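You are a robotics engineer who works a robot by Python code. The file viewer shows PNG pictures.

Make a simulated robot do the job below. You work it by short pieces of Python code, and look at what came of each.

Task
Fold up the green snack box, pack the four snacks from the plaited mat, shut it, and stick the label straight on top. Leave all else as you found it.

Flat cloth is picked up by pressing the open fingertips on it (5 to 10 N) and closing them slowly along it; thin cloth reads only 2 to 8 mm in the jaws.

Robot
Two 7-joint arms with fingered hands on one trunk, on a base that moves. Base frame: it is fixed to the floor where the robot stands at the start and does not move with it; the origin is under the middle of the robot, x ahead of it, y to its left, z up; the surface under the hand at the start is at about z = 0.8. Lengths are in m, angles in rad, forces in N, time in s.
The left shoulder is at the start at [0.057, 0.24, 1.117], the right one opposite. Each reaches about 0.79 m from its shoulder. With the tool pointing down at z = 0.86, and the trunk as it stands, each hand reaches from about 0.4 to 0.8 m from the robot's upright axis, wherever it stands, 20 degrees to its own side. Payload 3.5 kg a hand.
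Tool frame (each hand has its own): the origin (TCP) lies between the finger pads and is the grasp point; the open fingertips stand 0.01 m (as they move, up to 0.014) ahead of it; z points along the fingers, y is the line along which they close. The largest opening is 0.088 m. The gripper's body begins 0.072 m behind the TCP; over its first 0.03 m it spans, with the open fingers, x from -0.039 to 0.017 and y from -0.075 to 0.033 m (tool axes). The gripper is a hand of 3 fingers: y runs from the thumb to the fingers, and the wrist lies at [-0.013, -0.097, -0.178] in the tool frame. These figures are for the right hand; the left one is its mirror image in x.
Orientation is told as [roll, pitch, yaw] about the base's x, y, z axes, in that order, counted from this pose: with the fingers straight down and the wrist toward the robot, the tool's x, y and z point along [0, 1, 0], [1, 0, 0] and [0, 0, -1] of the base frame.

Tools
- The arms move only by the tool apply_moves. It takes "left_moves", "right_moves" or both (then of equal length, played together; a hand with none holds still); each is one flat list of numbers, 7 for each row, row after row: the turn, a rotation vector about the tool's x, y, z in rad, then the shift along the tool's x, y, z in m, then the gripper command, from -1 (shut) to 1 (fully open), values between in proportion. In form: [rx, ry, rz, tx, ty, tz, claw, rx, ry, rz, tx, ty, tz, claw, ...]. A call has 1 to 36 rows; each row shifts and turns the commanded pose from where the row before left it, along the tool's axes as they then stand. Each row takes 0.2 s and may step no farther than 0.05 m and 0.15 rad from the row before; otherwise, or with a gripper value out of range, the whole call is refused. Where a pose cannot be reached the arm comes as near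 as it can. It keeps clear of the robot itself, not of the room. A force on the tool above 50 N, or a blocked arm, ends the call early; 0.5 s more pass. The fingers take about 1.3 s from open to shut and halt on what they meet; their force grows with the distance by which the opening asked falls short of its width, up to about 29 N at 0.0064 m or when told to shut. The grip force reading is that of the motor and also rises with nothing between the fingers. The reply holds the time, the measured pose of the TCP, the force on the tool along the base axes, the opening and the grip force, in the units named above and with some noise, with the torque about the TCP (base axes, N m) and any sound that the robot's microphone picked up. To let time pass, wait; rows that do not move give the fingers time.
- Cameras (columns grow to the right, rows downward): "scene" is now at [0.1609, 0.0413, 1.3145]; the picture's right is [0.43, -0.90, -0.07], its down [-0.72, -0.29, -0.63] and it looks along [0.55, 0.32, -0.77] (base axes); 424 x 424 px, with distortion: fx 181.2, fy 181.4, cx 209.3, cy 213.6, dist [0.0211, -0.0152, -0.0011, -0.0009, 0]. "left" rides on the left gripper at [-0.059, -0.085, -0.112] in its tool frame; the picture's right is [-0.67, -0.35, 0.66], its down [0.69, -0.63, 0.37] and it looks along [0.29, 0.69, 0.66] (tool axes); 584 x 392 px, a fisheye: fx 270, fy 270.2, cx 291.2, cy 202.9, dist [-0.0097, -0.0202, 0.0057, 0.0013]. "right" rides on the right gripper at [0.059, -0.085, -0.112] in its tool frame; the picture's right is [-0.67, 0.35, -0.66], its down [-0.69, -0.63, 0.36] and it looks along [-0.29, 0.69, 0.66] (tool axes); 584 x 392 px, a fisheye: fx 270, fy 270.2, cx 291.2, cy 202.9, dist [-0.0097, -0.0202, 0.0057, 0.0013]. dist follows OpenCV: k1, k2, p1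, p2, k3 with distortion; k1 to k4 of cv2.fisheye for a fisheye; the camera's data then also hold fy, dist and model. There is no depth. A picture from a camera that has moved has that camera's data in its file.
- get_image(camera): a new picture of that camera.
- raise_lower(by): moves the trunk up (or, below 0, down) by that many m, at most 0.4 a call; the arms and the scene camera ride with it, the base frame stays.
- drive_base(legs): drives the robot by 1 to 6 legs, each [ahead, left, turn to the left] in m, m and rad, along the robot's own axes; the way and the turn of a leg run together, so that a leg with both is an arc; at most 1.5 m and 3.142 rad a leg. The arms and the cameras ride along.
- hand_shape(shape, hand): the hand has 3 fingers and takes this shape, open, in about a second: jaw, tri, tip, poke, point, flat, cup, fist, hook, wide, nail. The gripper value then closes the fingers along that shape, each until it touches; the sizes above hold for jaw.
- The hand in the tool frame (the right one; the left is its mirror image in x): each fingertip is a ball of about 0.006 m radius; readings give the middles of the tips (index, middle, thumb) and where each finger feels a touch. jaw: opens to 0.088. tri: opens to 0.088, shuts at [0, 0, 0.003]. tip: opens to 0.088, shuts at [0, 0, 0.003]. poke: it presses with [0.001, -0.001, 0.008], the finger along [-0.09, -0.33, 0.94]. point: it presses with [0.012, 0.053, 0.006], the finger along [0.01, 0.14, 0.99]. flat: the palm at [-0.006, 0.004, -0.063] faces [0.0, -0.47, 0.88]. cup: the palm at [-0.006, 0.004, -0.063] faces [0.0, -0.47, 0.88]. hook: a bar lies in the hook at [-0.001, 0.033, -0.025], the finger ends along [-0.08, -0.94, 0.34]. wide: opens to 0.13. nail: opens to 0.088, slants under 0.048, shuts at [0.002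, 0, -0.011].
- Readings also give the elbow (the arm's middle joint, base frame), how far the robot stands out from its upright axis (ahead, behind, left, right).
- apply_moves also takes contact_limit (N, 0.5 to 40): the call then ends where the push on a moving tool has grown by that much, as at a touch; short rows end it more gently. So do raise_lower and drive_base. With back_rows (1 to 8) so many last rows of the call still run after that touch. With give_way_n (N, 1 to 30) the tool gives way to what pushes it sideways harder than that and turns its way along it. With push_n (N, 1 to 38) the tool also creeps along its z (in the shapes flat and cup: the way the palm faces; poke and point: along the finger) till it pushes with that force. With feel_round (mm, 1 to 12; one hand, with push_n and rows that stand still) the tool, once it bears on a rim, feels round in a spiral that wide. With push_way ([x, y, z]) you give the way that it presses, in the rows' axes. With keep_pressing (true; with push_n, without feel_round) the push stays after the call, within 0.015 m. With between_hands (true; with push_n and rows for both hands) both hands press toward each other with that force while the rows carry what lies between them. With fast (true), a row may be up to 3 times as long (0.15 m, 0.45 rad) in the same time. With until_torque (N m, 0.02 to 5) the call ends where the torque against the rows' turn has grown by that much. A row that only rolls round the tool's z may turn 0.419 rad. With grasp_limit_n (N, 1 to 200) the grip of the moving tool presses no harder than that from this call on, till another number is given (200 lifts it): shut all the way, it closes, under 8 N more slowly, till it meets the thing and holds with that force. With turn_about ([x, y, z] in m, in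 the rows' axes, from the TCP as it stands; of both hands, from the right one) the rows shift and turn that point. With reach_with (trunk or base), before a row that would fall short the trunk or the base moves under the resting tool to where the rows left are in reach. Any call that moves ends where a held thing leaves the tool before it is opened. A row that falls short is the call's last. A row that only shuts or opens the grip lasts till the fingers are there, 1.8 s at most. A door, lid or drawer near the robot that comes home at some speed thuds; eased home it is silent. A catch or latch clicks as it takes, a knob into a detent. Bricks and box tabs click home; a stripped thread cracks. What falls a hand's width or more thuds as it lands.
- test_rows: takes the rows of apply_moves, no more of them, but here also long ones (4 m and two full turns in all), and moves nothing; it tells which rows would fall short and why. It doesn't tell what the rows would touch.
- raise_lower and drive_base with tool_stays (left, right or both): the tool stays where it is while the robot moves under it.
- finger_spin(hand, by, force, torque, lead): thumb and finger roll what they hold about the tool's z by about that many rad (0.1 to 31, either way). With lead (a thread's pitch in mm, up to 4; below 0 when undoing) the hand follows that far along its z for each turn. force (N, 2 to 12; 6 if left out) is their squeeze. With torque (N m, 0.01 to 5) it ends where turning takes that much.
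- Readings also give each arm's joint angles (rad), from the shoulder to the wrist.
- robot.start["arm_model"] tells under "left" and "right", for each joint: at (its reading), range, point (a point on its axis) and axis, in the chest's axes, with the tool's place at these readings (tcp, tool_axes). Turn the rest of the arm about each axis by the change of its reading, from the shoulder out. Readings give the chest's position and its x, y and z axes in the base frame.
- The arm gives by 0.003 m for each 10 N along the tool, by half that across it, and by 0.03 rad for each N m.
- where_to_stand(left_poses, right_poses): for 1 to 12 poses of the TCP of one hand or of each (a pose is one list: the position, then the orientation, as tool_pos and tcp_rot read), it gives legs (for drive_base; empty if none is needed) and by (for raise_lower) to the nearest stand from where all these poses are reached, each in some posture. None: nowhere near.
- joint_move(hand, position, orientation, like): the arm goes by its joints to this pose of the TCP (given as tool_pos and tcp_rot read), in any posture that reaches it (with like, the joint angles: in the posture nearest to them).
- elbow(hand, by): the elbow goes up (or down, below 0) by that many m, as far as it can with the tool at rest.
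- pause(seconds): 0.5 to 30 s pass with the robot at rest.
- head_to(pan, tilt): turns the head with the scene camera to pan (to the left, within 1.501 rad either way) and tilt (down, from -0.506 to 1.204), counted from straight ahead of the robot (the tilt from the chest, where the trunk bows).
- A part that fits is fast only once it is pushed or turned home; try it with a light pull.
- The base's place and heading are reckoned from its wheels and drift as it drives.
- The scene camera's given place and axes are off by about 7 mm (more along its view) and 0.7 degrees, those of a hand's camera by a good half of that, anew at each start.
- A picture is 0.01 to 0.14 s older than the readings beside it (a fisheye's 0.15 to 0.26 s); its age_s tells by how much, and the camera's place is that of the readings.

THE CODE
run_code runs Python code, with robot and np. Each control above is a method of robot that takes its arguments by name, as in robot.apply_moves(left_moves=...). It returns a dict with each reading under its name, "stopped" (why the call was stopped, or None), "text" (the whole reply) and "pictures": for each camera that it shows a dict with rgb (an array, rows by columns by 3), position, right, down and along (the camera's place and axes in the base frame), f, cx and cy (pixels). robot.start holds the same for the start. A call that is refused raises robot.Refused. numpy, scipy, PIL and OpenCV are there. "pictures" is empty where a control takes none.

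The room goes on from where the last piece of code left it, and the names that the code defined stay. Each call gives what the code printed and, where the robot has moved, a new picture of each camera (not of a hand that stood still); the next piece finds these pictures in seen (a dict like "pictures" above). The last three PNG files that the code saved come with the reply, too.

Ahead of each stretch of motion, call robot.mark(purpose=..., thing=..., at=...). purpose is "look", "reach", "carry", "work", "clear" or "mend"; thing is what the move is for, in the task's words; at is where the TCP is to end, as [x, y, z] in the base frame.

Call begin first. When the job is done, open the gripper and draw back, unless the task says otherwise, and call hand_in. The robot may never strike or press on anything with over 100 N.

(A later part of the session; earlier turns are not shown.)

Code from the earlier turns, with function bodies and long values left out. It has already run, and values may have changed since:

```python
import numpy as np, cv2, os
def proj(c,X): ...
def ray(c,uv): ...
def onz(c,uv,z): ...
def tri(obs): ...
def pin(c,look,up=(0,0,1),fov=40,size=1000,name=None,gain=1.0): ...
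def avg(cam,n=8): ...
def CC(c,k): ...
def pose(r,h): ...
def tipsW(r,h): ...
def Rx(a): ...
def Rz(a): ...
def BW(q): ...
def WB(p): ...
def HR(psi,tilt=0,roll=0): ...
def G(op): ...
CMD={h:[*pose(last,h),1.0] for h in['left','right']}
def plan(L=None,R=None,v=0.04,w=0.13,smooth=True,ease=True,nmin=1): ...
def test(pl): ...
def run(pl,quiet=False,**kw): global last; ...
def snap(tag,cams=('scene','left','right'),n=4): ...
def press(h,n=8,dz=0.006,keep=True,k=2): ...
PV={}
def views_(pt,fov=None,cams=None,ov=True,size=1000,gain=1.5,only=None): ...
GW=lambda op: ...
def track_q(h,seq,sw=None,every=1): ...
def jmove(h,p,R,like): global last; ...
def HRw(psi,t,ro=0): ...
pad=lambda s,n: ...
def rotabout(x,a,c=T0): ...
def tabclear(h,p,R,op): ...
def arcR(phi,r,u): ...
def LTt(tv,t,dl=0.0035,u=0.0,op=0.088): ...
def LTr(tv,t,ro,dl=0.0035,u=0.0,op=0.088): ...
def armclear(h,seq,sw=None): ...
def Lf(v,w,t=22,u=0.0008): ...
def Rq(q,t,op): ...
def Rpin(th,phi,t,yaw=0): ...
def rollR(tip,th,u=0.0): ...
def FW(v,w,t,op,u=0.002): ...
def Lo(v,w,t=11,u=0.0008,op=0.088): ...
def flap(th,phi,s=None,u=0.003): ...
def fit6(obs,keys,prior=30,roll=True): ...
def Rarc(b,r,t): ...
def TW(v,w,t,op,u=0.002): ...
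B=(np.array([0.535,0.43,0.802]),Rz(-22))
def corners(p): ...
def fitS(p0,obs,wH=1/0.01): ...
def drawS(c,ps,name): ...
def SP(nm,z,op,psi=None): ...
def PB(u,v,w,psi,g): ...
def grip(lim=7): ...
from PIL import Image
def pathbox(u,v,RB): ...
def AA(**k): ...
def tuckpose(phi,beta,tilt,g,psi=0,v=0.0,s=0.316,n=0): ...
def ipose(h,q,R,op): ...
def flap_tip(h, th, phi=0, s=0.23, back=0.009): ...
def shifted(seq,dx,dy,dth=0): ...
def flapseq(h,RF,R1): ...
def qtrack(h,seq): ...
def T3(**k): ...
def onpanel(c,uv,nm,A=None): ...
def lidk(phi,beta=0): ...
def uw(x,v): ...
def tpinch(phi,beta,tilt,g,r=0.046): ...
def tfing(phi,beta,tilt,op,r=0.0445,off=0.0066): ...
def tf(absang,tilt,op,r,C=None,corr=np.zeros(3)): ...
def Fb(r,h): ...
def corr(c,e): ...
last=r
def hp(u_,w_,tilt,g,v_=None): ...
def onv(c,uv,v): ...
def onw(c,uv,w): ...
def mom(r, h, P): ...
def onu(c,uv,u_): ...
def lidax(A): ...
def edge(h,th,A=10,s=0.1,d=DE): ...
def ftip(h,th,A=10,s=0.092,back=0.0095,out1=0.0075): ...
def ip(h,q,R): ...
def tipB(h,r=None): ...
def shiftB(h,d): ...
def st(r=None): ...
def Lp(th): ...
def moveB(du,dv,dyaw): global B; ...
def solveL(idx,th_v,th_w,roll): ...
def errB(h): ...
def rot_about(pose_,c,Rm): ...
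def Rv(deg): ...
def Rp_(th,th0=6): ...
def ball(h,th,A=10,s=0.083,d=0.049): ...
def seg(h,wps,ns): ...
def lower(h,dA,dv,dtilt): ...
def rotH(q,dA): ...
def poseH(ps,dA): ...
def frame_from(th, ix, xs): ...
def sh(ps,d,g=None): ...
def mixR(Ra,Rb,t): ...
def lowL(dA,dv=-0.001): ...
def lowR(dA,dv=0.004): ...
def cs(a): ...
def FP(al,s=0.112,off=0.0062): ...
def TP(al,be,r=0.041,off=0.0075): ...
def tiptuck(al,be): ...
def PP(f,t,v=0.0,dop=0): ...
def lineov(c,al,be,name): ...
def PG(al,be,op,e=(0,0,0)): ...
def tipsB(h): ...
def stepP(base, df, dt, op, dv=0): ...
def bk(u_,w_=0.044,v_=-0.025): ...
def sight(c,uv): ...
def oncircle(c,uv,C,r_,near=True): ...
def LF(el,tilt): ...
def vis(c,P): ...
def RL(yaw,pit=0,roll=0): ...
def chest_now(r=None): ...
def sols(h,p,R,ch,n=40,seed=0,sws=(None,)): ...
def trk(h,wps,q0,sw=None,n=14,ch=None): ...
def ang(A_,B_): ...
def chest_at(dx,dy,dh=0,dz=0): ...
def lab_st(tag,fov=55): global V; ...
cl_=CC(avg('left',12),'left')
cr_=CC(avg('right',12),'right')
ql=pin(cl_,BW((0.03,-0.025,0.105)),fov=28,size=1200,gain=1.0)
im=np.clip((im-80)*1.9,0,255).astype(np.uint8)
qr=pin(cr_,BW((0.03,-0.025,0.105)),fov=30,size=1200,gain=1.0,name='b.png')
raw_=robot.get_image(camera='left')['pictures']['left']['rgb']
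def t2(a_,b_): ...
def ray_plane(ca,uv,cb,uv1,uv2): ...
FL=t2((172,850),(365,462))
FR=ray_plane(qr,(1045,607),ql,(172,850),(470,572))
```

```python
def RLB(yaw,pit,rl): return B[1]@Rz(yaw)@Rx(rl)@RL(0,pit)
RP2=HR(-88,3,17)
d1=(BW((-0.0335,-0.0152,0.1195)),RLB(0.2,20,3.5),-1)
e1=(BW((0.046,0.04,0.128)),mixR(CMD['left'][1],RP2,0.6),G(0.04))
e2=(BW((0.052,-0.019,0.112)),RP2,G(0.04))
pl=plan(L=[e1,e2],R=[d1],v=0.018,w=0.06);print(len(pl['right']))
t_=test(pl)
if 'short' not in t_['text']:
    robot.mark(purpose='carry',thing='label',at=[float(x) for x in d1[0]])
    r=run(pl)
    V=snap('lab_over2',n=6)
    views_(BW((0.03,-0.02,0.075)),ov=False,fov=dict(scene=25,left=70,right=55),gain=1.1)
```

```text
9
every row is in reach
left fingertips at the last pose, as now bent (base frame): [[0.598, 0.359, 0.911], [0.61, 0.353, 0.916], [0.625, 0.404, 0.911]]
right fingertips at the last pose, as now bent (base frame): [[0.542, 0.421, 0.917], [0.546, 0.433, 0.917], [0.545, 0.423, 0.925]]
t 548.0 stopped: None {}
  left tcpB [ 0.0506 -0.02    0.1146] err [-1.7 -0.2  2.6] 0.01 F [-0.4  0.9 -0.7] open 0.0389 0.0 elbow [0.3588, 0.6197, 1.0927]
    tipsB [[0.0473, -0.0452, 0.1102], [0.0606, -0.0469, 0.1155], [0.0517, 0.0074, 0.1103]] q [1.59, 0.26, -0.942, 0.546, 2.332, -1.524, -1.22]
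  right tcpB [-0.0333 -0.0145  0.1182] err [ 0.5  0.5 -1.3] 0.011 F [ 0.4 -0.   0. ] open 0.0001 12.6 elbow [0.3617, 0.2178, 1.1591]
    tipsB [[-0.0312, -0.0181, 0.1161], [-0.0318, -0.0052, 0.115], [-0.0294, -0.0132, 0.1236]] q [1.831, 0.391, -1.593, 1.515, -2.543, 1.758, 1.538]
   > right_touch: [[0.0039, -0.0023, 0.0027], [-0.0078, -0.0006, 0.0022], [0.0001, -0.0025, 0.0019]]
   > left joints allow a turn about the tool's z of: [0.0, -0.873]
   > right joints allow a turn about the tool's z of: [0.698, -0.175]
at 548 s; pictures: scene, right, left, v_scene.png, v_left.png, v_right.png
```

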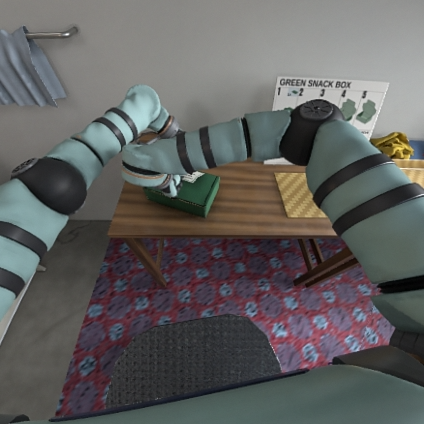

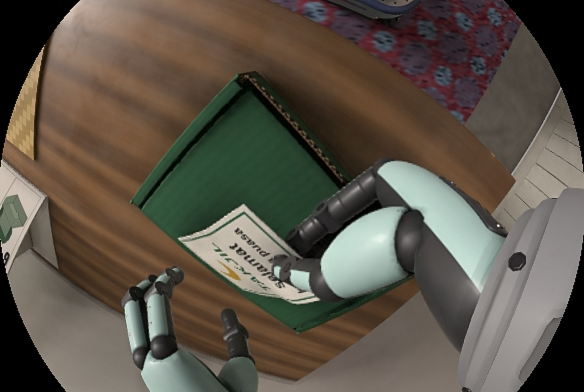

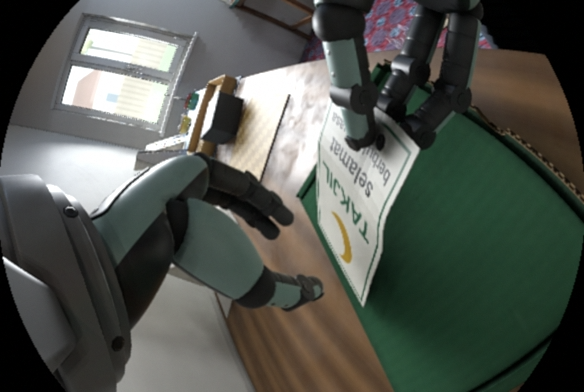

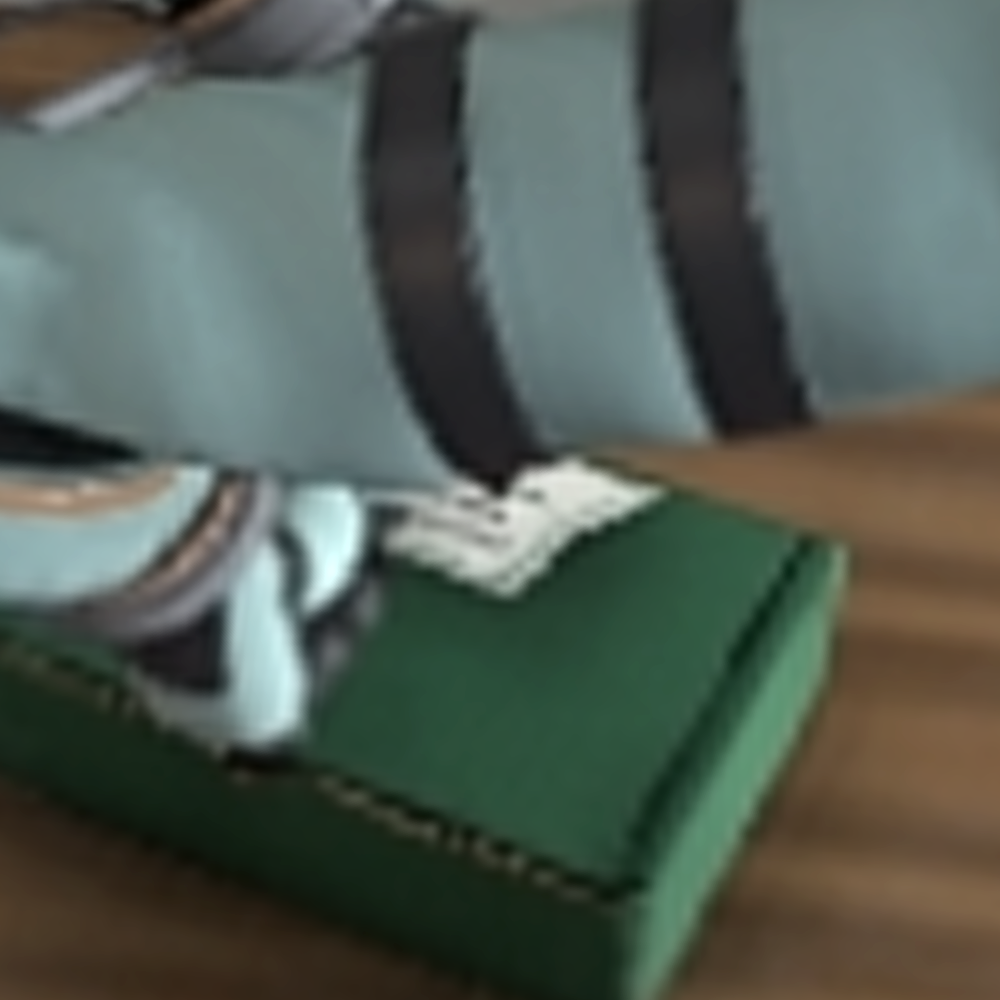

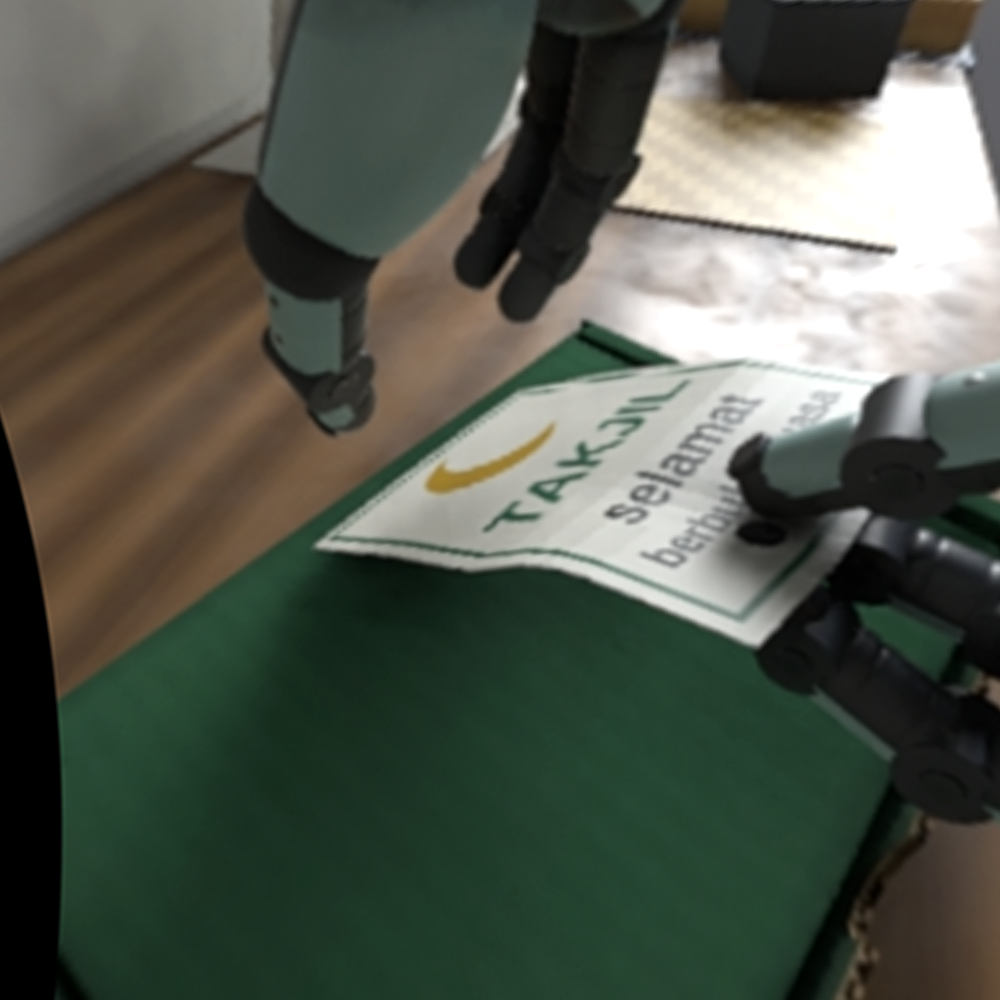

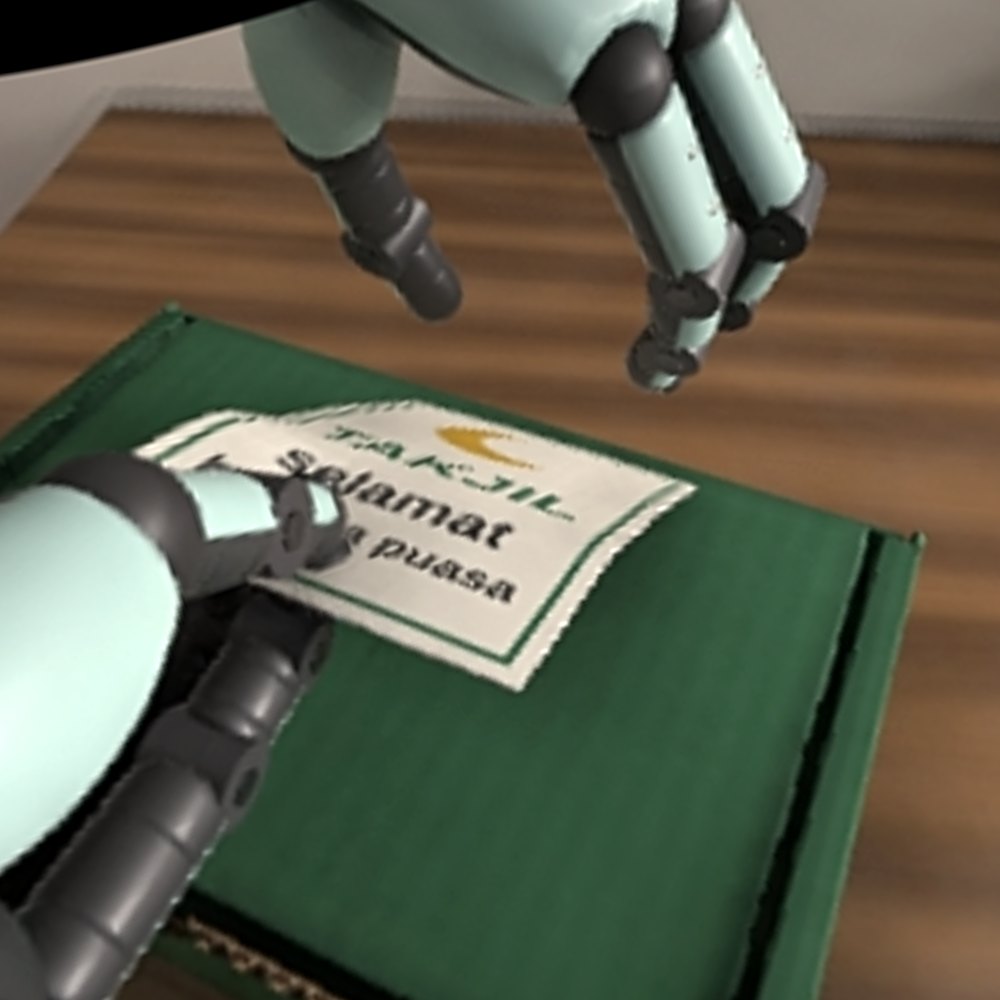

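```python
print('FL',T3(left=(313,548),right=(408,400)))
print('FR',T3(left=(517,392),right=(698,488)))
print('moon tip',T3(left=(556,424),right=(538,467)))
print('L end',T3(left=(690,380),right=(575,519)))
print('T foot',T3(left=(538,517),right=(325,440)))
print('back edge R',np.round(WB(onz(PV['right'],[(195,318),(400,380),(700,477),(865,528)],0.802+0.0645)),4).tolist())
print('back edge L',np.round(WB(onz(PV['left'],[(62,695),(300,530),(578,335)],0.802+0.0645)),4).tolist())
print('BL',T3(left=(583,321),right=(920,533)))
print('NL',np.round(WB(onz(PV['left'],(757,646),0.802+0.125)),4),np.round(WB(onz(PV['left'],(757,646),0.802+0.13)),4))
views_(BW((0.05,-0.02,0.072)),ov=False,cams=('left','right'),fov=dict(left=30,right=28),gain=1.0)
```

```text
FL (array([0.0549, 0.0175, 0.0721]), array([0.04  , 0.0362]))
FR (array([ 0.0563, -0.0588,  0.0713]), array([0.1432, 0.1768]))
moon tip (array([ 0.0234, -0.0314,  0.0954]), array([1.3159, 1.4559]))
L end (array([ 0.0014, -0.0475,  0.1088]), array([0.8071, 0.9731]))
T foot (array([0.0017, 0.0032, 0.1081]), array([1.6722, 1.5204]))
back edge R [[0.0691, 0.0973, 0.0645], [0.0692, 0.0284, 0.0645], [0.0672, -0.0571, 0.0645], [0.067, -0.097, 0.0645]]
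back edge L [[0.0697, 0.0734, 0.0645], [0.0681, 0.0126, 0.0645], [0.0658, -0.1028, 0.0645]]
BL (array([ 0.0682, -0.1086,  0.0665]), array([0.9794, 1.4352]))
NL [-0.04    0.0151  0.125 ] [-0.0405  0.0188  0.13  ]
at 548 s; pictures: v_left.png, v_right.png
```

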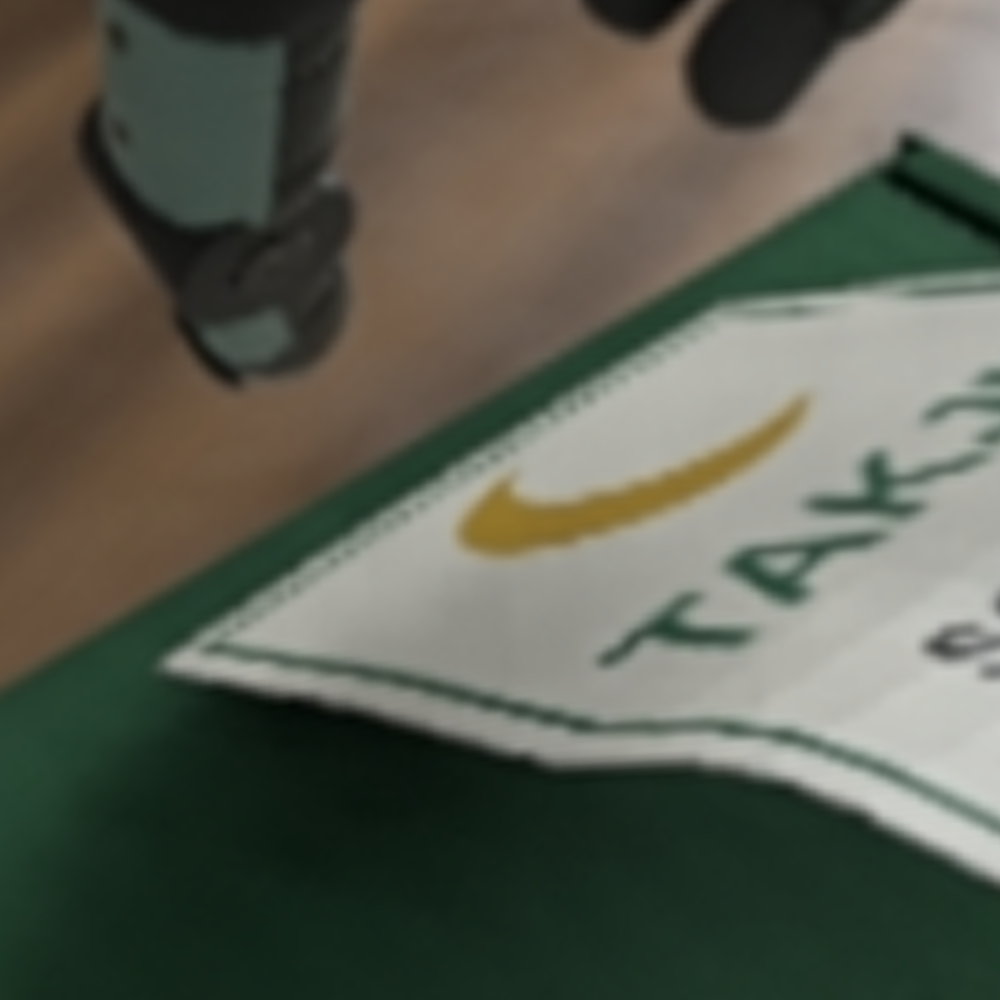

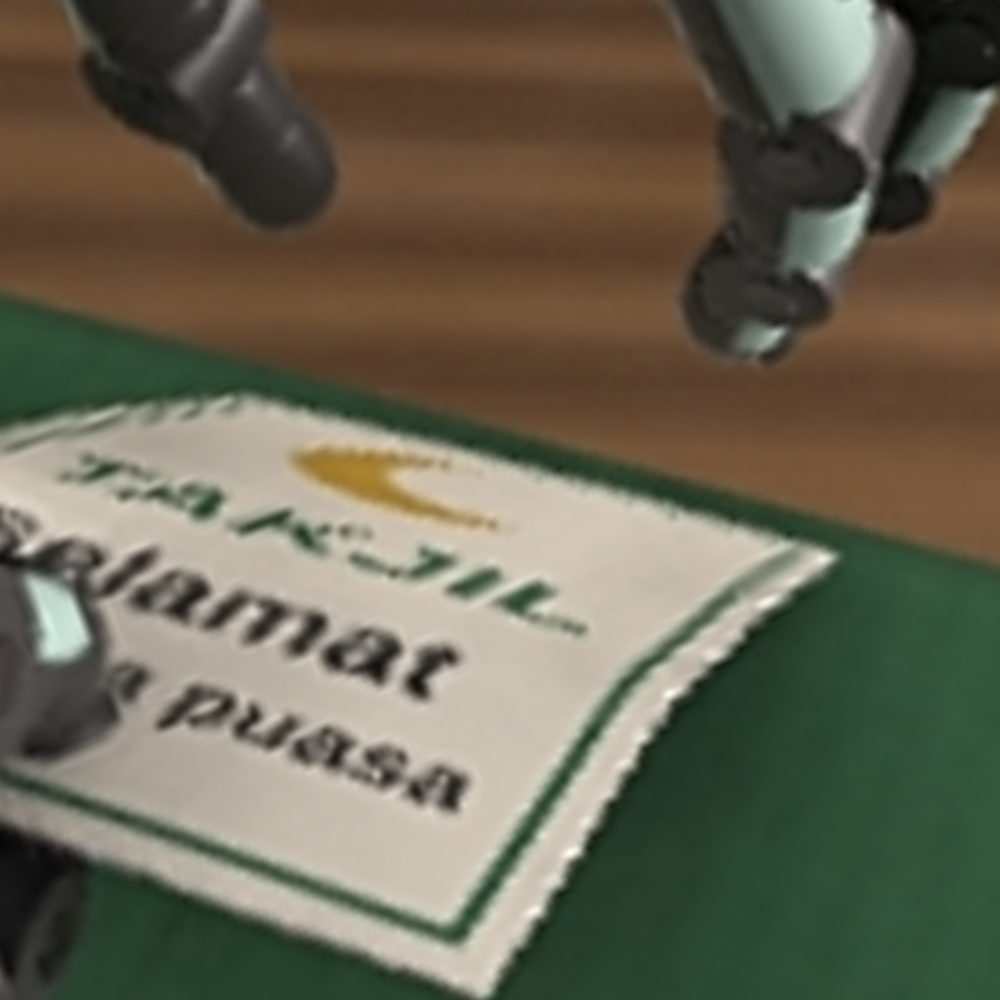

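```python
d2=(BW((-0.0312,-0.0148,0.1125)),RLB(-0.4,20,3.3),-1)
d3=(BW((-0.0365,-0.0147,0.1045)),RLB(-0.4,20,3.0),-1)
d4=(BW((-0.0415,-0.0146,0.0965)),RLB(-0.4,20,2.5),-1)
e3=(BW((0.0515,-0.0195,0.087)),RP2,G(0.04))
sr=seg('right',[d2,d3,d4],[3,2,3]);sl_=seg('left',[e3],[8])
pl={'left':sl_,'right':sr};t_=test(pl)
if 'short' not in t_['text']:
    robot.mark(purpose='carry',thing='label',at=[float(x) for x in d4[0]])
    r=run(pl,contact_limit=4)
    V=snap('lab_down',n=6)
    views_(BW((0.02,-0.02,0.072)),ov=False,cams=('left','right'),fov=dict(left=70,right=55),gain=1.1)
```

```text
every row is in reach
left fingertips at the last pose, as now bent (base frame): [[0.598, 0.359, 0.886], [0.61, 0.352, 0.89], [0.625, 0.404, 0.886]]
right fingertips at the last pose, as now bent (base frame): [[0.534, 0.424, 0.895], [0.539, 0.437, 0.894], [0.538, 0.428, 0.902]]
t 550.1 stopped: None {}
  left tcpB [ 0.0499 -0.0199  0.087 ] err [-1.6  0.4  0. ] 0.01 F [-0.7  1.2 -0.2] open 0.0389 0.1 elbow [0.3546, 0.6092, 1.0784]
    tipsB [[0.0466, -0.0451, 0.0826], [0.0599, -0.0468, 0.0879], [0.051, 0.0075, 0.0827]] q [1.56, 0.218, -0.934, 0.476, 2.311, -1.501, -1.293]
  right tcpB [-0.0419 -0.0125  0.0948] err [ 0.5  2.  -1.7] 0.005 F [1.1 0.7 0.2] open 0.0001 8.7 elbow [0.3622, 0.229, 1.154]
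    tipsB [[-0.0394, -0.0167, 0.0934], [-0.0402, -0.0019, 0.0918], [-0.0381, -0.0133, 0.0989]] q [1.836, 0.339, -1.663, 1.484, -2.508, 1.712, 1.602]
   > right_touch: [[0.0048, -0.0021, 0.0037], [-0.0084, -0.0013, 0.0029], [-0.0004, -0.0018, 0.0021]]
   > left joints allow a turn about the tool's z of: [0.0, -0.873]
   > right joints allow a turn about the tool's z of: [0.698, -0.175]
at 550 s; pictures: scene, right, left, v_left.png, v_right.png
```

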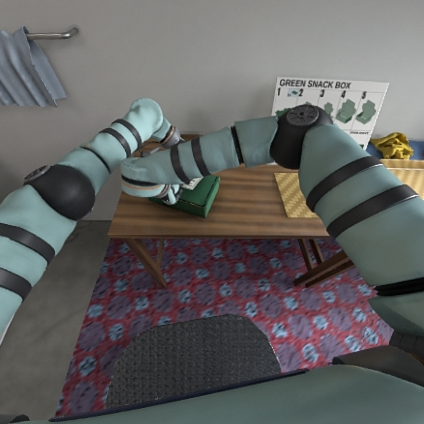

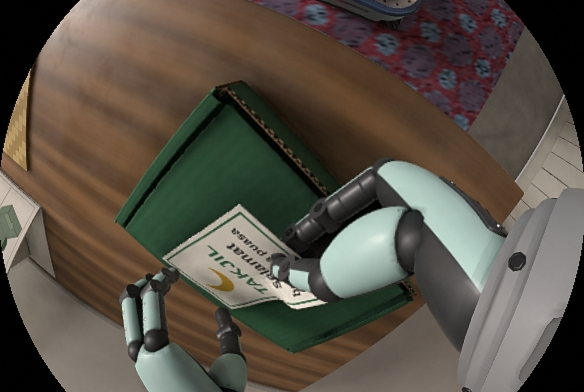

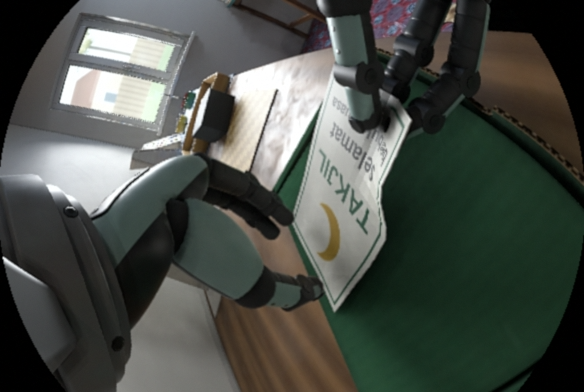

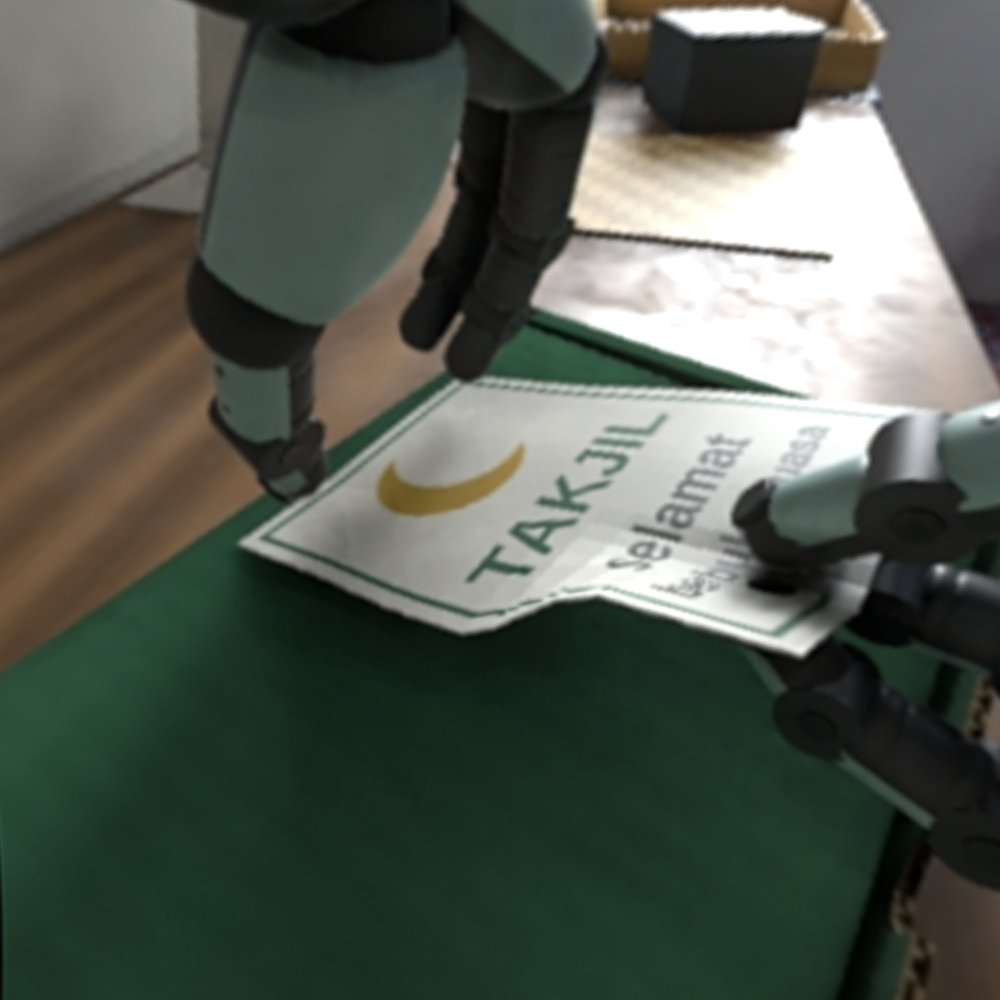

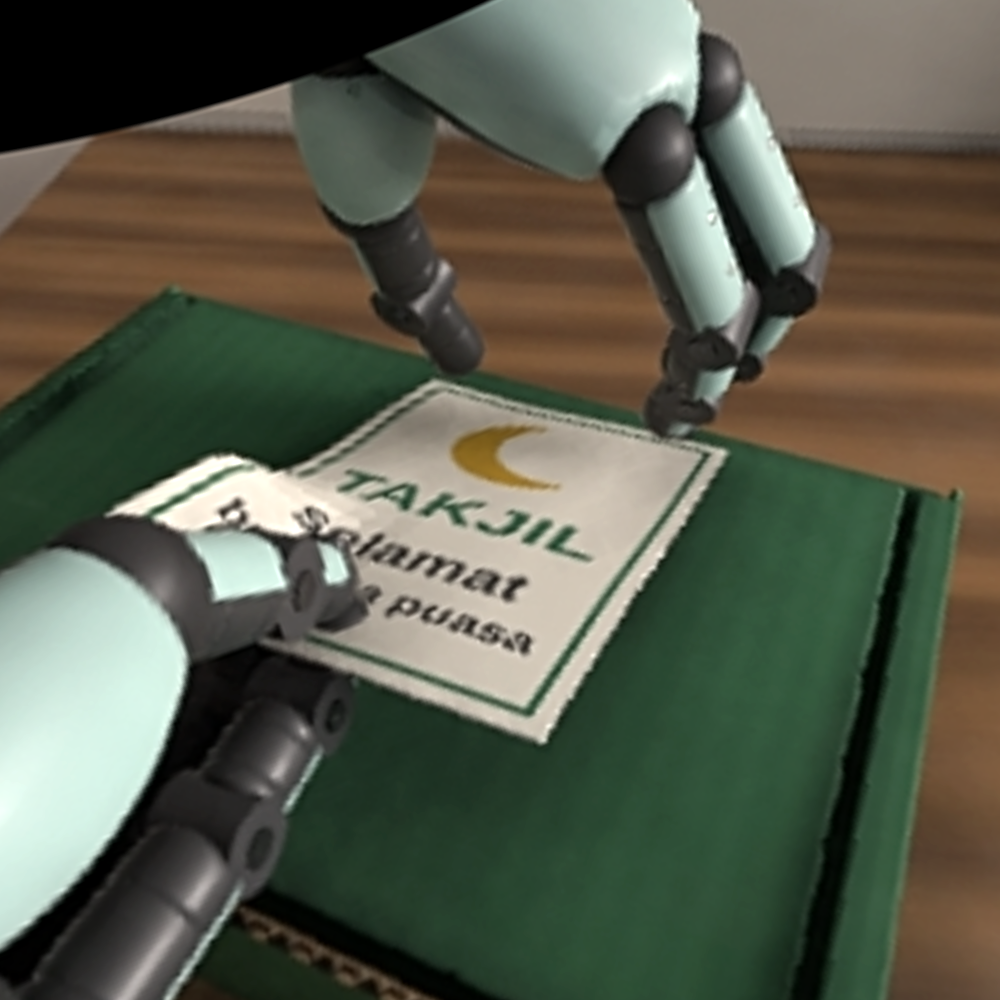

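```python
print('FL',T3(left=(237,543),right=(436,379)))
print('FR',T3(left=(462,377),right=(729,453)))
print('moon tip',T3(left=(524,442),right=(561,487)))
print('L end',T3(left=(668,414),right=(594,558)))
print('T foot',T3(left=(527,571),right=(340,488)))
print('onlid R',np.round(WB(onz(PV['right'],[(436,379),(729,453)],0.802+0.0650)),4).tolist())
print('onlid L',np.round(WB(onz(PV['left'],[(237,543),(462,377)],0.802+0.0650)),4).tolist())
print('back edge R',np.round(WB(onz(PV['right'],[(198,299),(420,355),(730,441),(895,486)],0.802+0.0645)),4).tolist())
print('NR',np.round(WB(onz(PV['right'],(546,744),0.802+0.09)),4))
print(last['right_fingertips'])
```

```text
FL (array([0.0628, 0.0168, 0.0645]), array([0.3233, 0.2669]))
FR (array([ 0.0609, -0.0598,  0.0671]), array([0.4337, 0.5136]))
moon tip (array([ 0.0224, -0.0326,  0.0784]), array([0.5715, 0.6102]))
L end (array([-0.0028, -0.0479,  0.0876]), array([0.9201, 1.0887]))
T foot (array([-0.0024,  0.0039,  0.0852]), array([0.0258, 0.0221]))
onlid R [[0.0623, 0.0165, 0.065], [0.0633, -0.0595, 0.065]]
onlid L [[0.0622, 0.0171, 0.065], [0.0632, -0.0625, 0.065]]
back edge R [[0.0706, 0.0971, 0.0645], [0.071, 0.0256, 0.0645], [0.0685, -0.0586, 0.0645], [0.0676, -0.0966, 0.0645]]
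NR [-0.0425 -0.0547  0.09  ]
[[0.0042, 0.0003, 0.0028], [-0.0105, 0.0027, 0.0028], [0.0006, -0.0052, 0.0022]]
at 550 s; pictures: none, as the robot has not moved
```

```python
d5=(BW((-0.0445,-0.0160,0.0965)),RLB(-0.4,20,3.2),-1)
e4=(BW((0.0505,-0.0197,0.080)),RP2,G(0.04))
robot.mark(purpose='work',thing='label',at=[float(x) for x in BW((0.0505,-0.0197,0.074))])
r=run({'left':seg('left',[e4],[3]),'right':seg('right',[d5],[3])},quiet=True)
r=press('left',n=5,dz=0.005,keep=True,k=3)
st()
V=snap('lab_tack',n=6)
views_(BW((0.02,-0.02,0.072)),ov=False,cams=('left','right'),fov=dict(left=70,right=55),gain=1.1)
```

```text
t 552.5 stopped: None {}
  left tcpB [ 0.05   -0.0214  0.0777] err [0. 0. 0.] 0.0 F [-1.1 -0.7  6.5] open 0.0389 0.1 elbow [0.3513, 0.6064, 1.0764]
    tipsB [[0.0468, -0.0466, 0.0733], [0.0601, -0.0483, 0.0787], [0.0503, 0.0058, 0.0745]] q [1.552, 0.199, -0.925, 0.442, 2.3, -1.489, -1.328]
   > left_mean force: [-2.07, 0.95, 7.56]
   > left_still pressing with: 5
   > left_touch: [-, -, [-0.0033, -0.0298, 0.0097]]
   > right_mean force: [2.12, -1.0, -1.54]
   > right_touch: [[0.0043, -0.0008, 0.0019], [-0.0087, -0.0012, 0.0021], [-0.0004, -0.0011, 0.0018]]
   > left joints allow a turn about the tool's z of: [0.0, -0.873]
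left tip [ 0.0468 -0.0466  0.0733] tool [-0.0054, 0.0249, 0.0042] F [-2.28 -0.1   7.56] touch [None, None, [0.0491, 0.0079, 0.066]]
right tip [-0.0417 -0.0201  0.0925] tool [0.0036, 0.0009, 0.0027] F [ 2.34  0.08 -1.54] touch [[-0.0419, -0.0209, 0.0944], [-0.0415, -0.0079, 0.0953], [-0.0418, -0.0162, 0.0949]]
at 553 s; pictures: scene, right, left, v_left.png, v_right.png
```

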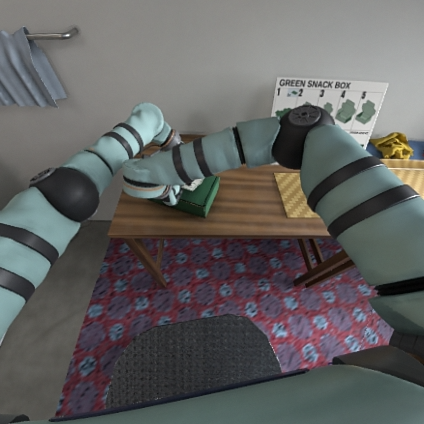

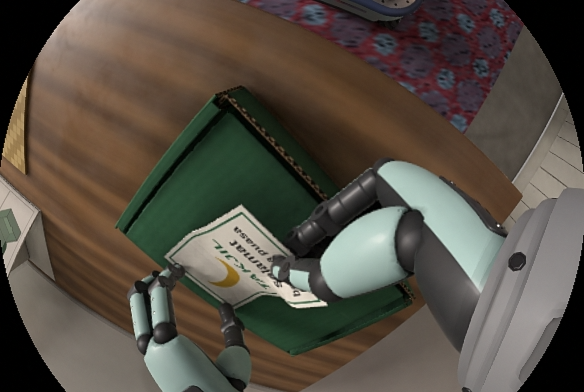

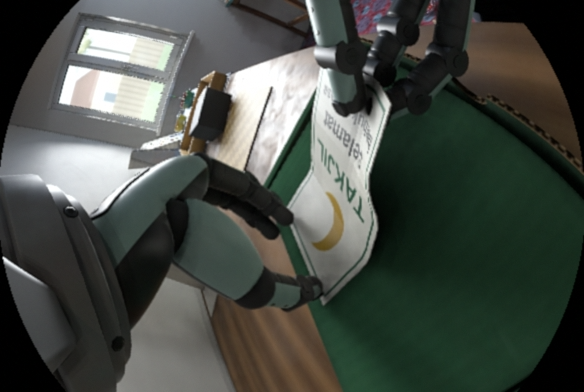

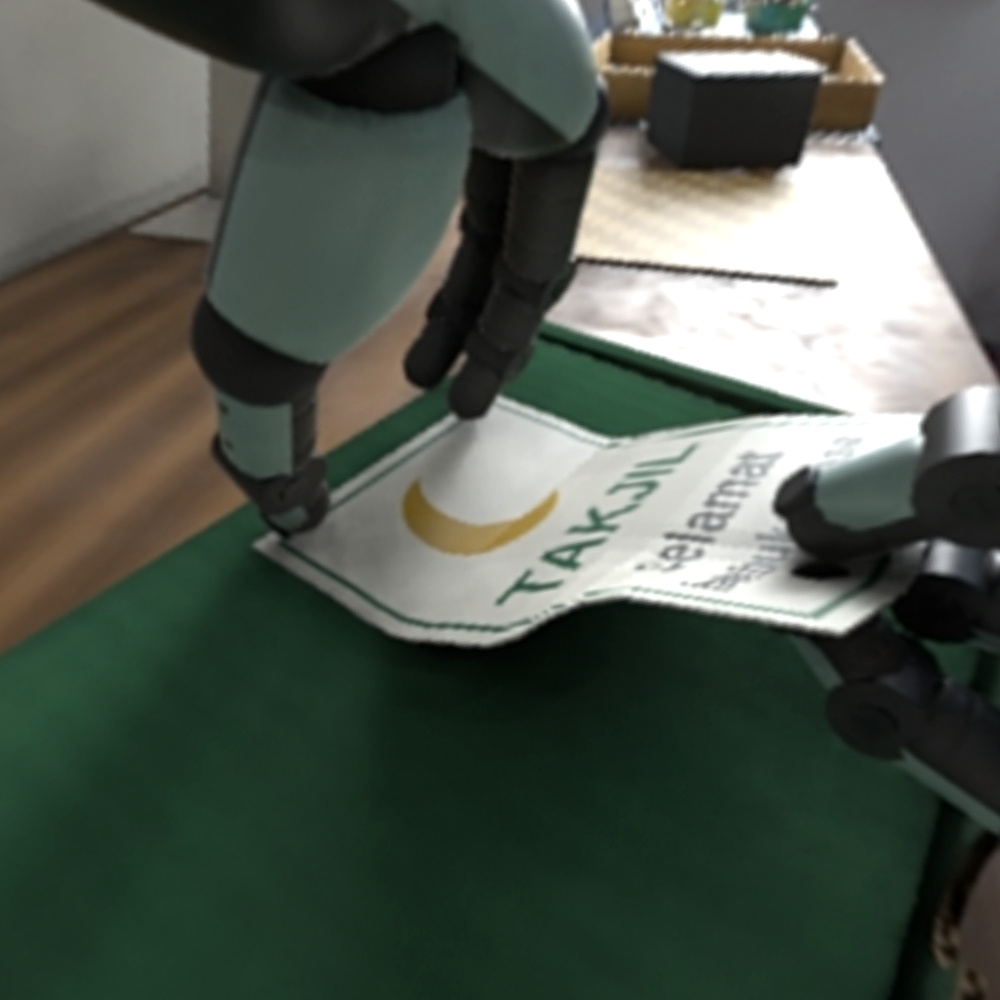

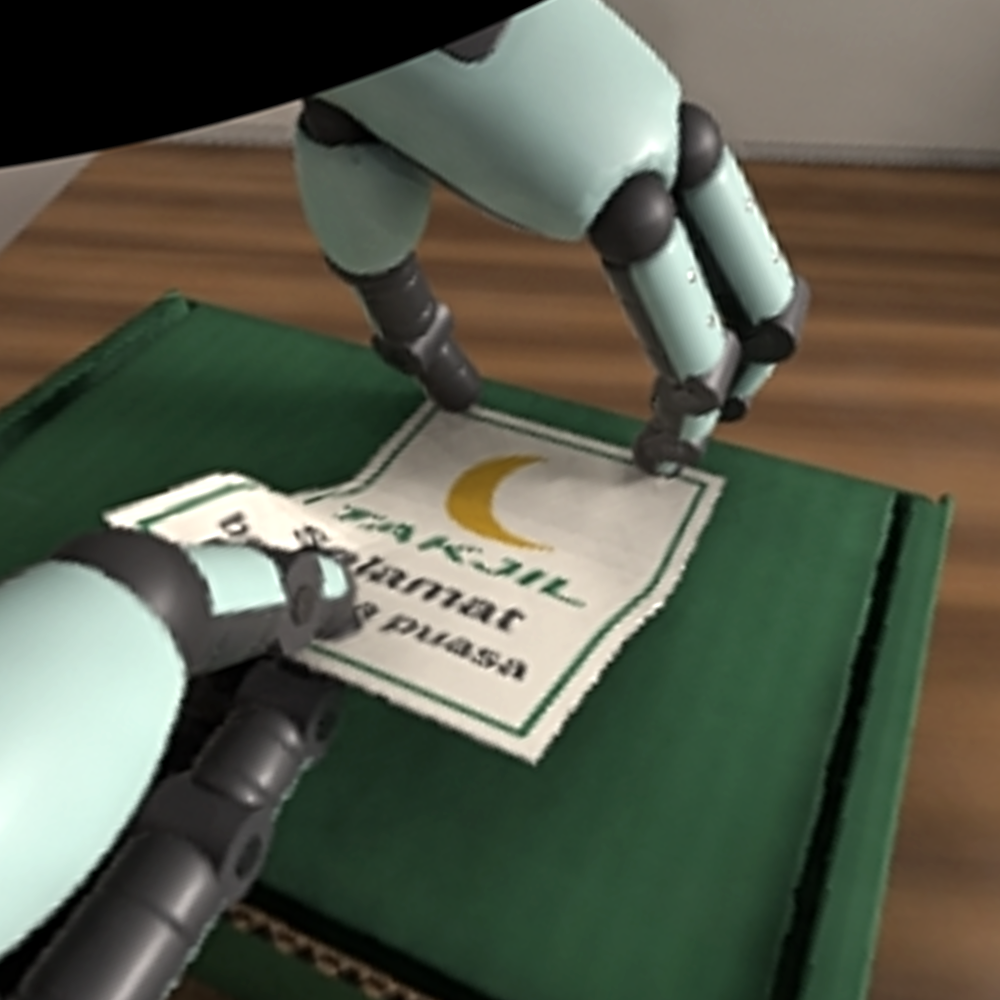

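```python
zl=0.802+0.0650
print('FL',T3(left=(250,543),right=(432,396)))
for c_,uvs in (('right',[(432,396),(726,478),(672,585),(355,478),(198,305),(420,365),(720,447),(893,494),(800,890)]),('left',[(250,543),(395,640),(497,396),(622,438),(0,658),(240,505),(440,385)])):
    print(c_,np.round(WB(onz(PV[c_],uvs,zl)),4)[:,:2].tolist())
print('NL',T3(left=(840,637),right=(102,516)))
```

```text
FL (array([0.0555, 0.0147, 0.0665]), array([3.0288, 2.3545]))
right [[0.0563, 0.0155], [0.0555, -0.0609], [0.0179, -0.0594], [0.0203, 0.0167], [0.0685, 0.0982], [0.0676, 0.0249], [0.0662, -0.0567], [0.0656, -0.0966], [-0.0359, -0.096]]
left [[0.0579, 0.0136], [0.0171, 0.0153], [0.0516, -0.0626], [0.0152, -0.0641], [0.0689, 0.0573], [0.0695, 0.0069], [0.0676, -0.0583]]
NL (array([-0.0459,  0.0163,  0.1092]), array([4.6451, 2.7469]))
at 553 s; pictures: none, as the robot has not moved
```

```python
ps=tuple(CMD['right'])
o1=sh(ps,(0.001,0,0.0005),GW(0.008))
o2=sh(ps,(-0.006,0,0.003),GW(0.012))
o3=sh(ps,(-0.04,-0.002,0.010),GW(0.016))
sq=seg('right',[o1,o1,o2,o3],[1,2,2,5]);t_=test({'right':sq})
robot.mark(purpose='clear',thing='label',at=[float(x) for x in o3[0]])
r=run({'right':sq},contact_limit=5)
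st()
V=snap('lab_rel',n=6)
views_(BW((0.0,-0.02,0.07)),ov=False,cams=('left','right'),fov=dict(left=75,right=60),gain=1.1)
```

```text
right hand would fall short: row 10 (row 10: the arm would meet the other arm; short by 0.006 m and 0.0 rad; the last pose is in reach with the trunk moved by -0.05 m; with reach_with the robot looks for a place from which the rows are in reach)
right fingertips at the last pose, as now bent (base frame): [[0.494, 0.441, 0.905], [0.5, 0.454, 0.905], [0.497, 0.443, 0.912]]
t 555.6 stopped: None {}
  right tcpB [-0.0789 -0.0174  0.1043] err [ 5.3 -2.1 -2.2] 0.008 F [-0.1  0.  -0.7] open 0.0171 0.1 elbow [0.3497, 0.2577, 1.1998]
    tipsB [[-0.0813, -0.022, 0.0901], [-0.0808, -0.007, 0.0903], [-0.0717, -0.018, 0.1174]] q [2.016, 0.291, -1.824, 1.573, -2.281, 1.562, 1.817]
   > left_still pressing with: 5
   > left_touch: [-, -, [-0.0023, -0.0303, 0.0099]]
   > right_touch: [-, [-0.0121, 0.01, 0.0031], -]
   > right hand out of reach, approached as far as the arm can: row 10 (row 10: the arm would meet the other arm; short by 0.007 m and 0.0 rad)
   > right joints allow a turn about the tool's z of: [0.873, 0.0]
left tip [ 0.0454 -0.0467  0.0739] tool [-0.0054, 0.0249, 0.0042] F [-1.25  0.26  5.7 ] touch [None, None, [0.0489, 0.0083, 0.0667]]
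right tip [-0.0813 -0.022   0.0901] tool [0.0053, 0.0139, 0.0026] F [-0.13  0.04 -0.7 ] touch [None, [-0.0794, -0.0048, 0.0945], None]
at 556 s; pictures: scene, right, v_left.png, v_right.png
```

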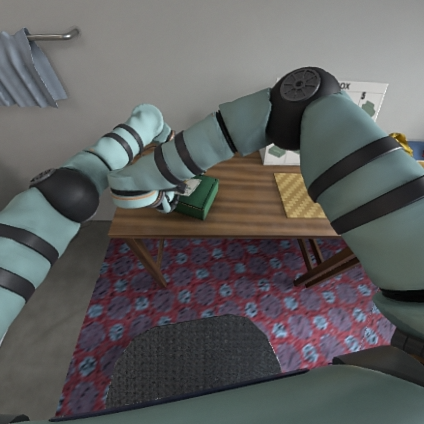

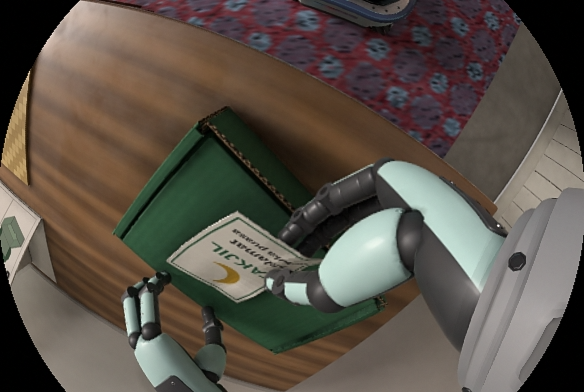

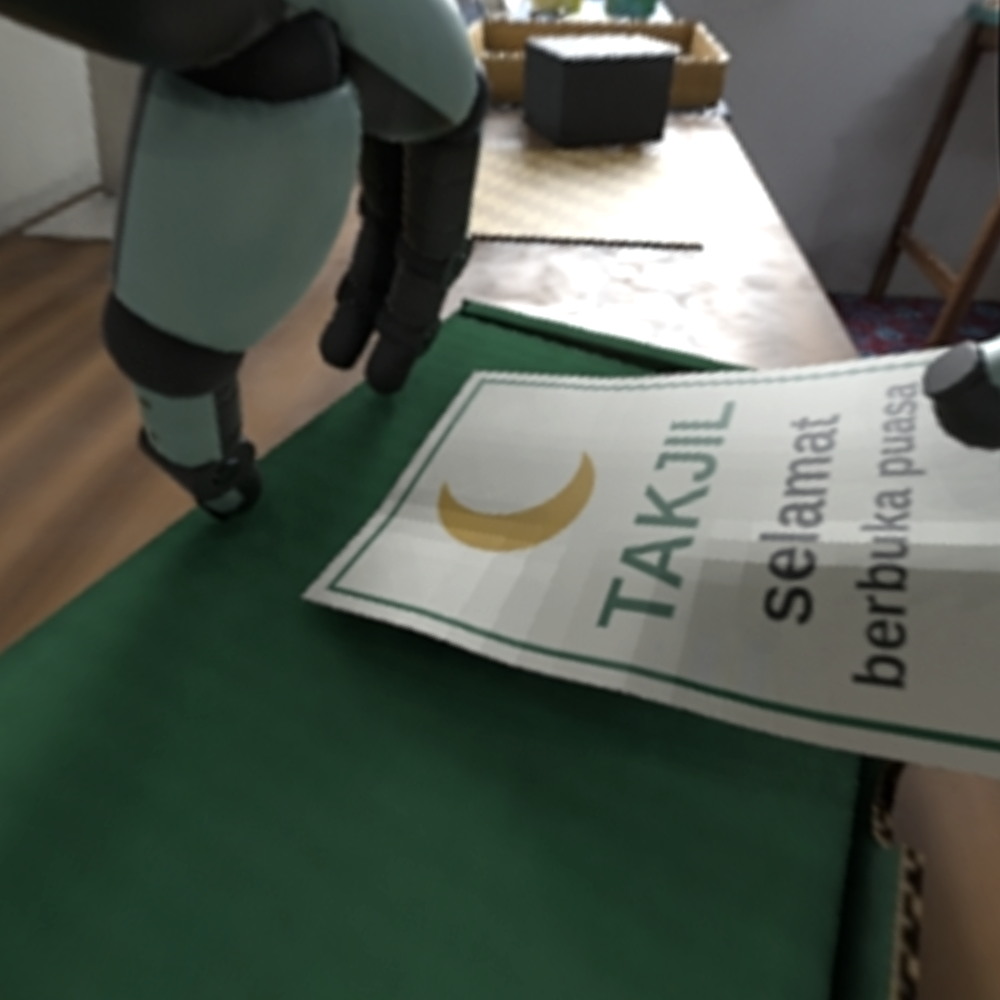

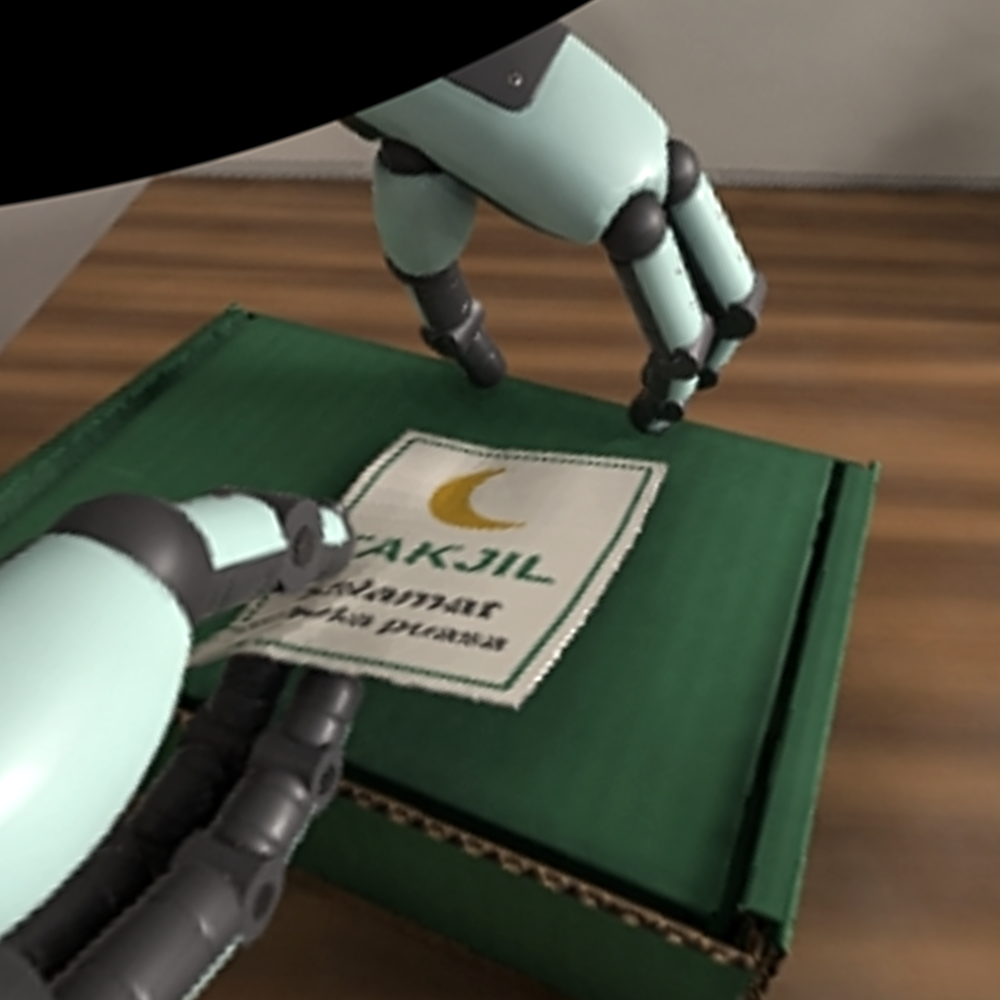

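```python
print('FL',T3(left=(301,597),right=(408,429)))
print('FR',T3(left=(474,371),right=(668,464)))
print('moon tip',T3(left=(584,450),right=(527,523)))
print('moon top',T3(left=(443,483),right=(505,467)))
print('L end',T3(left=(736,401),right=(556,582)))
print('t',T3(left=(838,417),right=(495,620)))
print('a',T3(left=(915,385),right=(505,650)))
print(last['right_fingertips'],last['right_touch'])
p,R=pose(last,'right')
views_(p+R@np.array([-0.005,0.01,0.005]),ov=False,cams=('left','right'),fov=dict(left=60,right=30),gain=1.3)
Image.fromarray(V['left']['rgb']).resize((1168,784),Image.BICUBIC).save('a.png')
```

```text
FL (array([0.0221, 0.0179, 0.0667]), array([1.1989, 0.7691]))
FR (array([ 0.0263, -0.057 ,  0.0739]), array([1.045 , 1.0098]))
moon tip (array([-0.0133, -0.0327,  0.0786]), array([2.4275, 2.1286]))
moon top (array([ 0.0116, -0.0169,  0.0719]), array([2.7617, 2.1834]))
L end (array([-0.0384, -0.0483,  0.0893]), array([1.0778, 1.0555]))
t (array([-0.0563, -0.0425,  0.0946]), array([1.7448, 1.6475]))
a (array([-0.0663, -0.0487,  0.1005]), array([2.5079, 2.4803]))
[[0.0053, 0.0139, 0.0026], [-0.0097, 0.0143, 0.0032], [-0.0001, -0.0148, 0.0022]] [None, [-0.0121, 0.01, 0.0031], None]
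at 556 s; pictures: v_left.png, v_right.png, a.png
```

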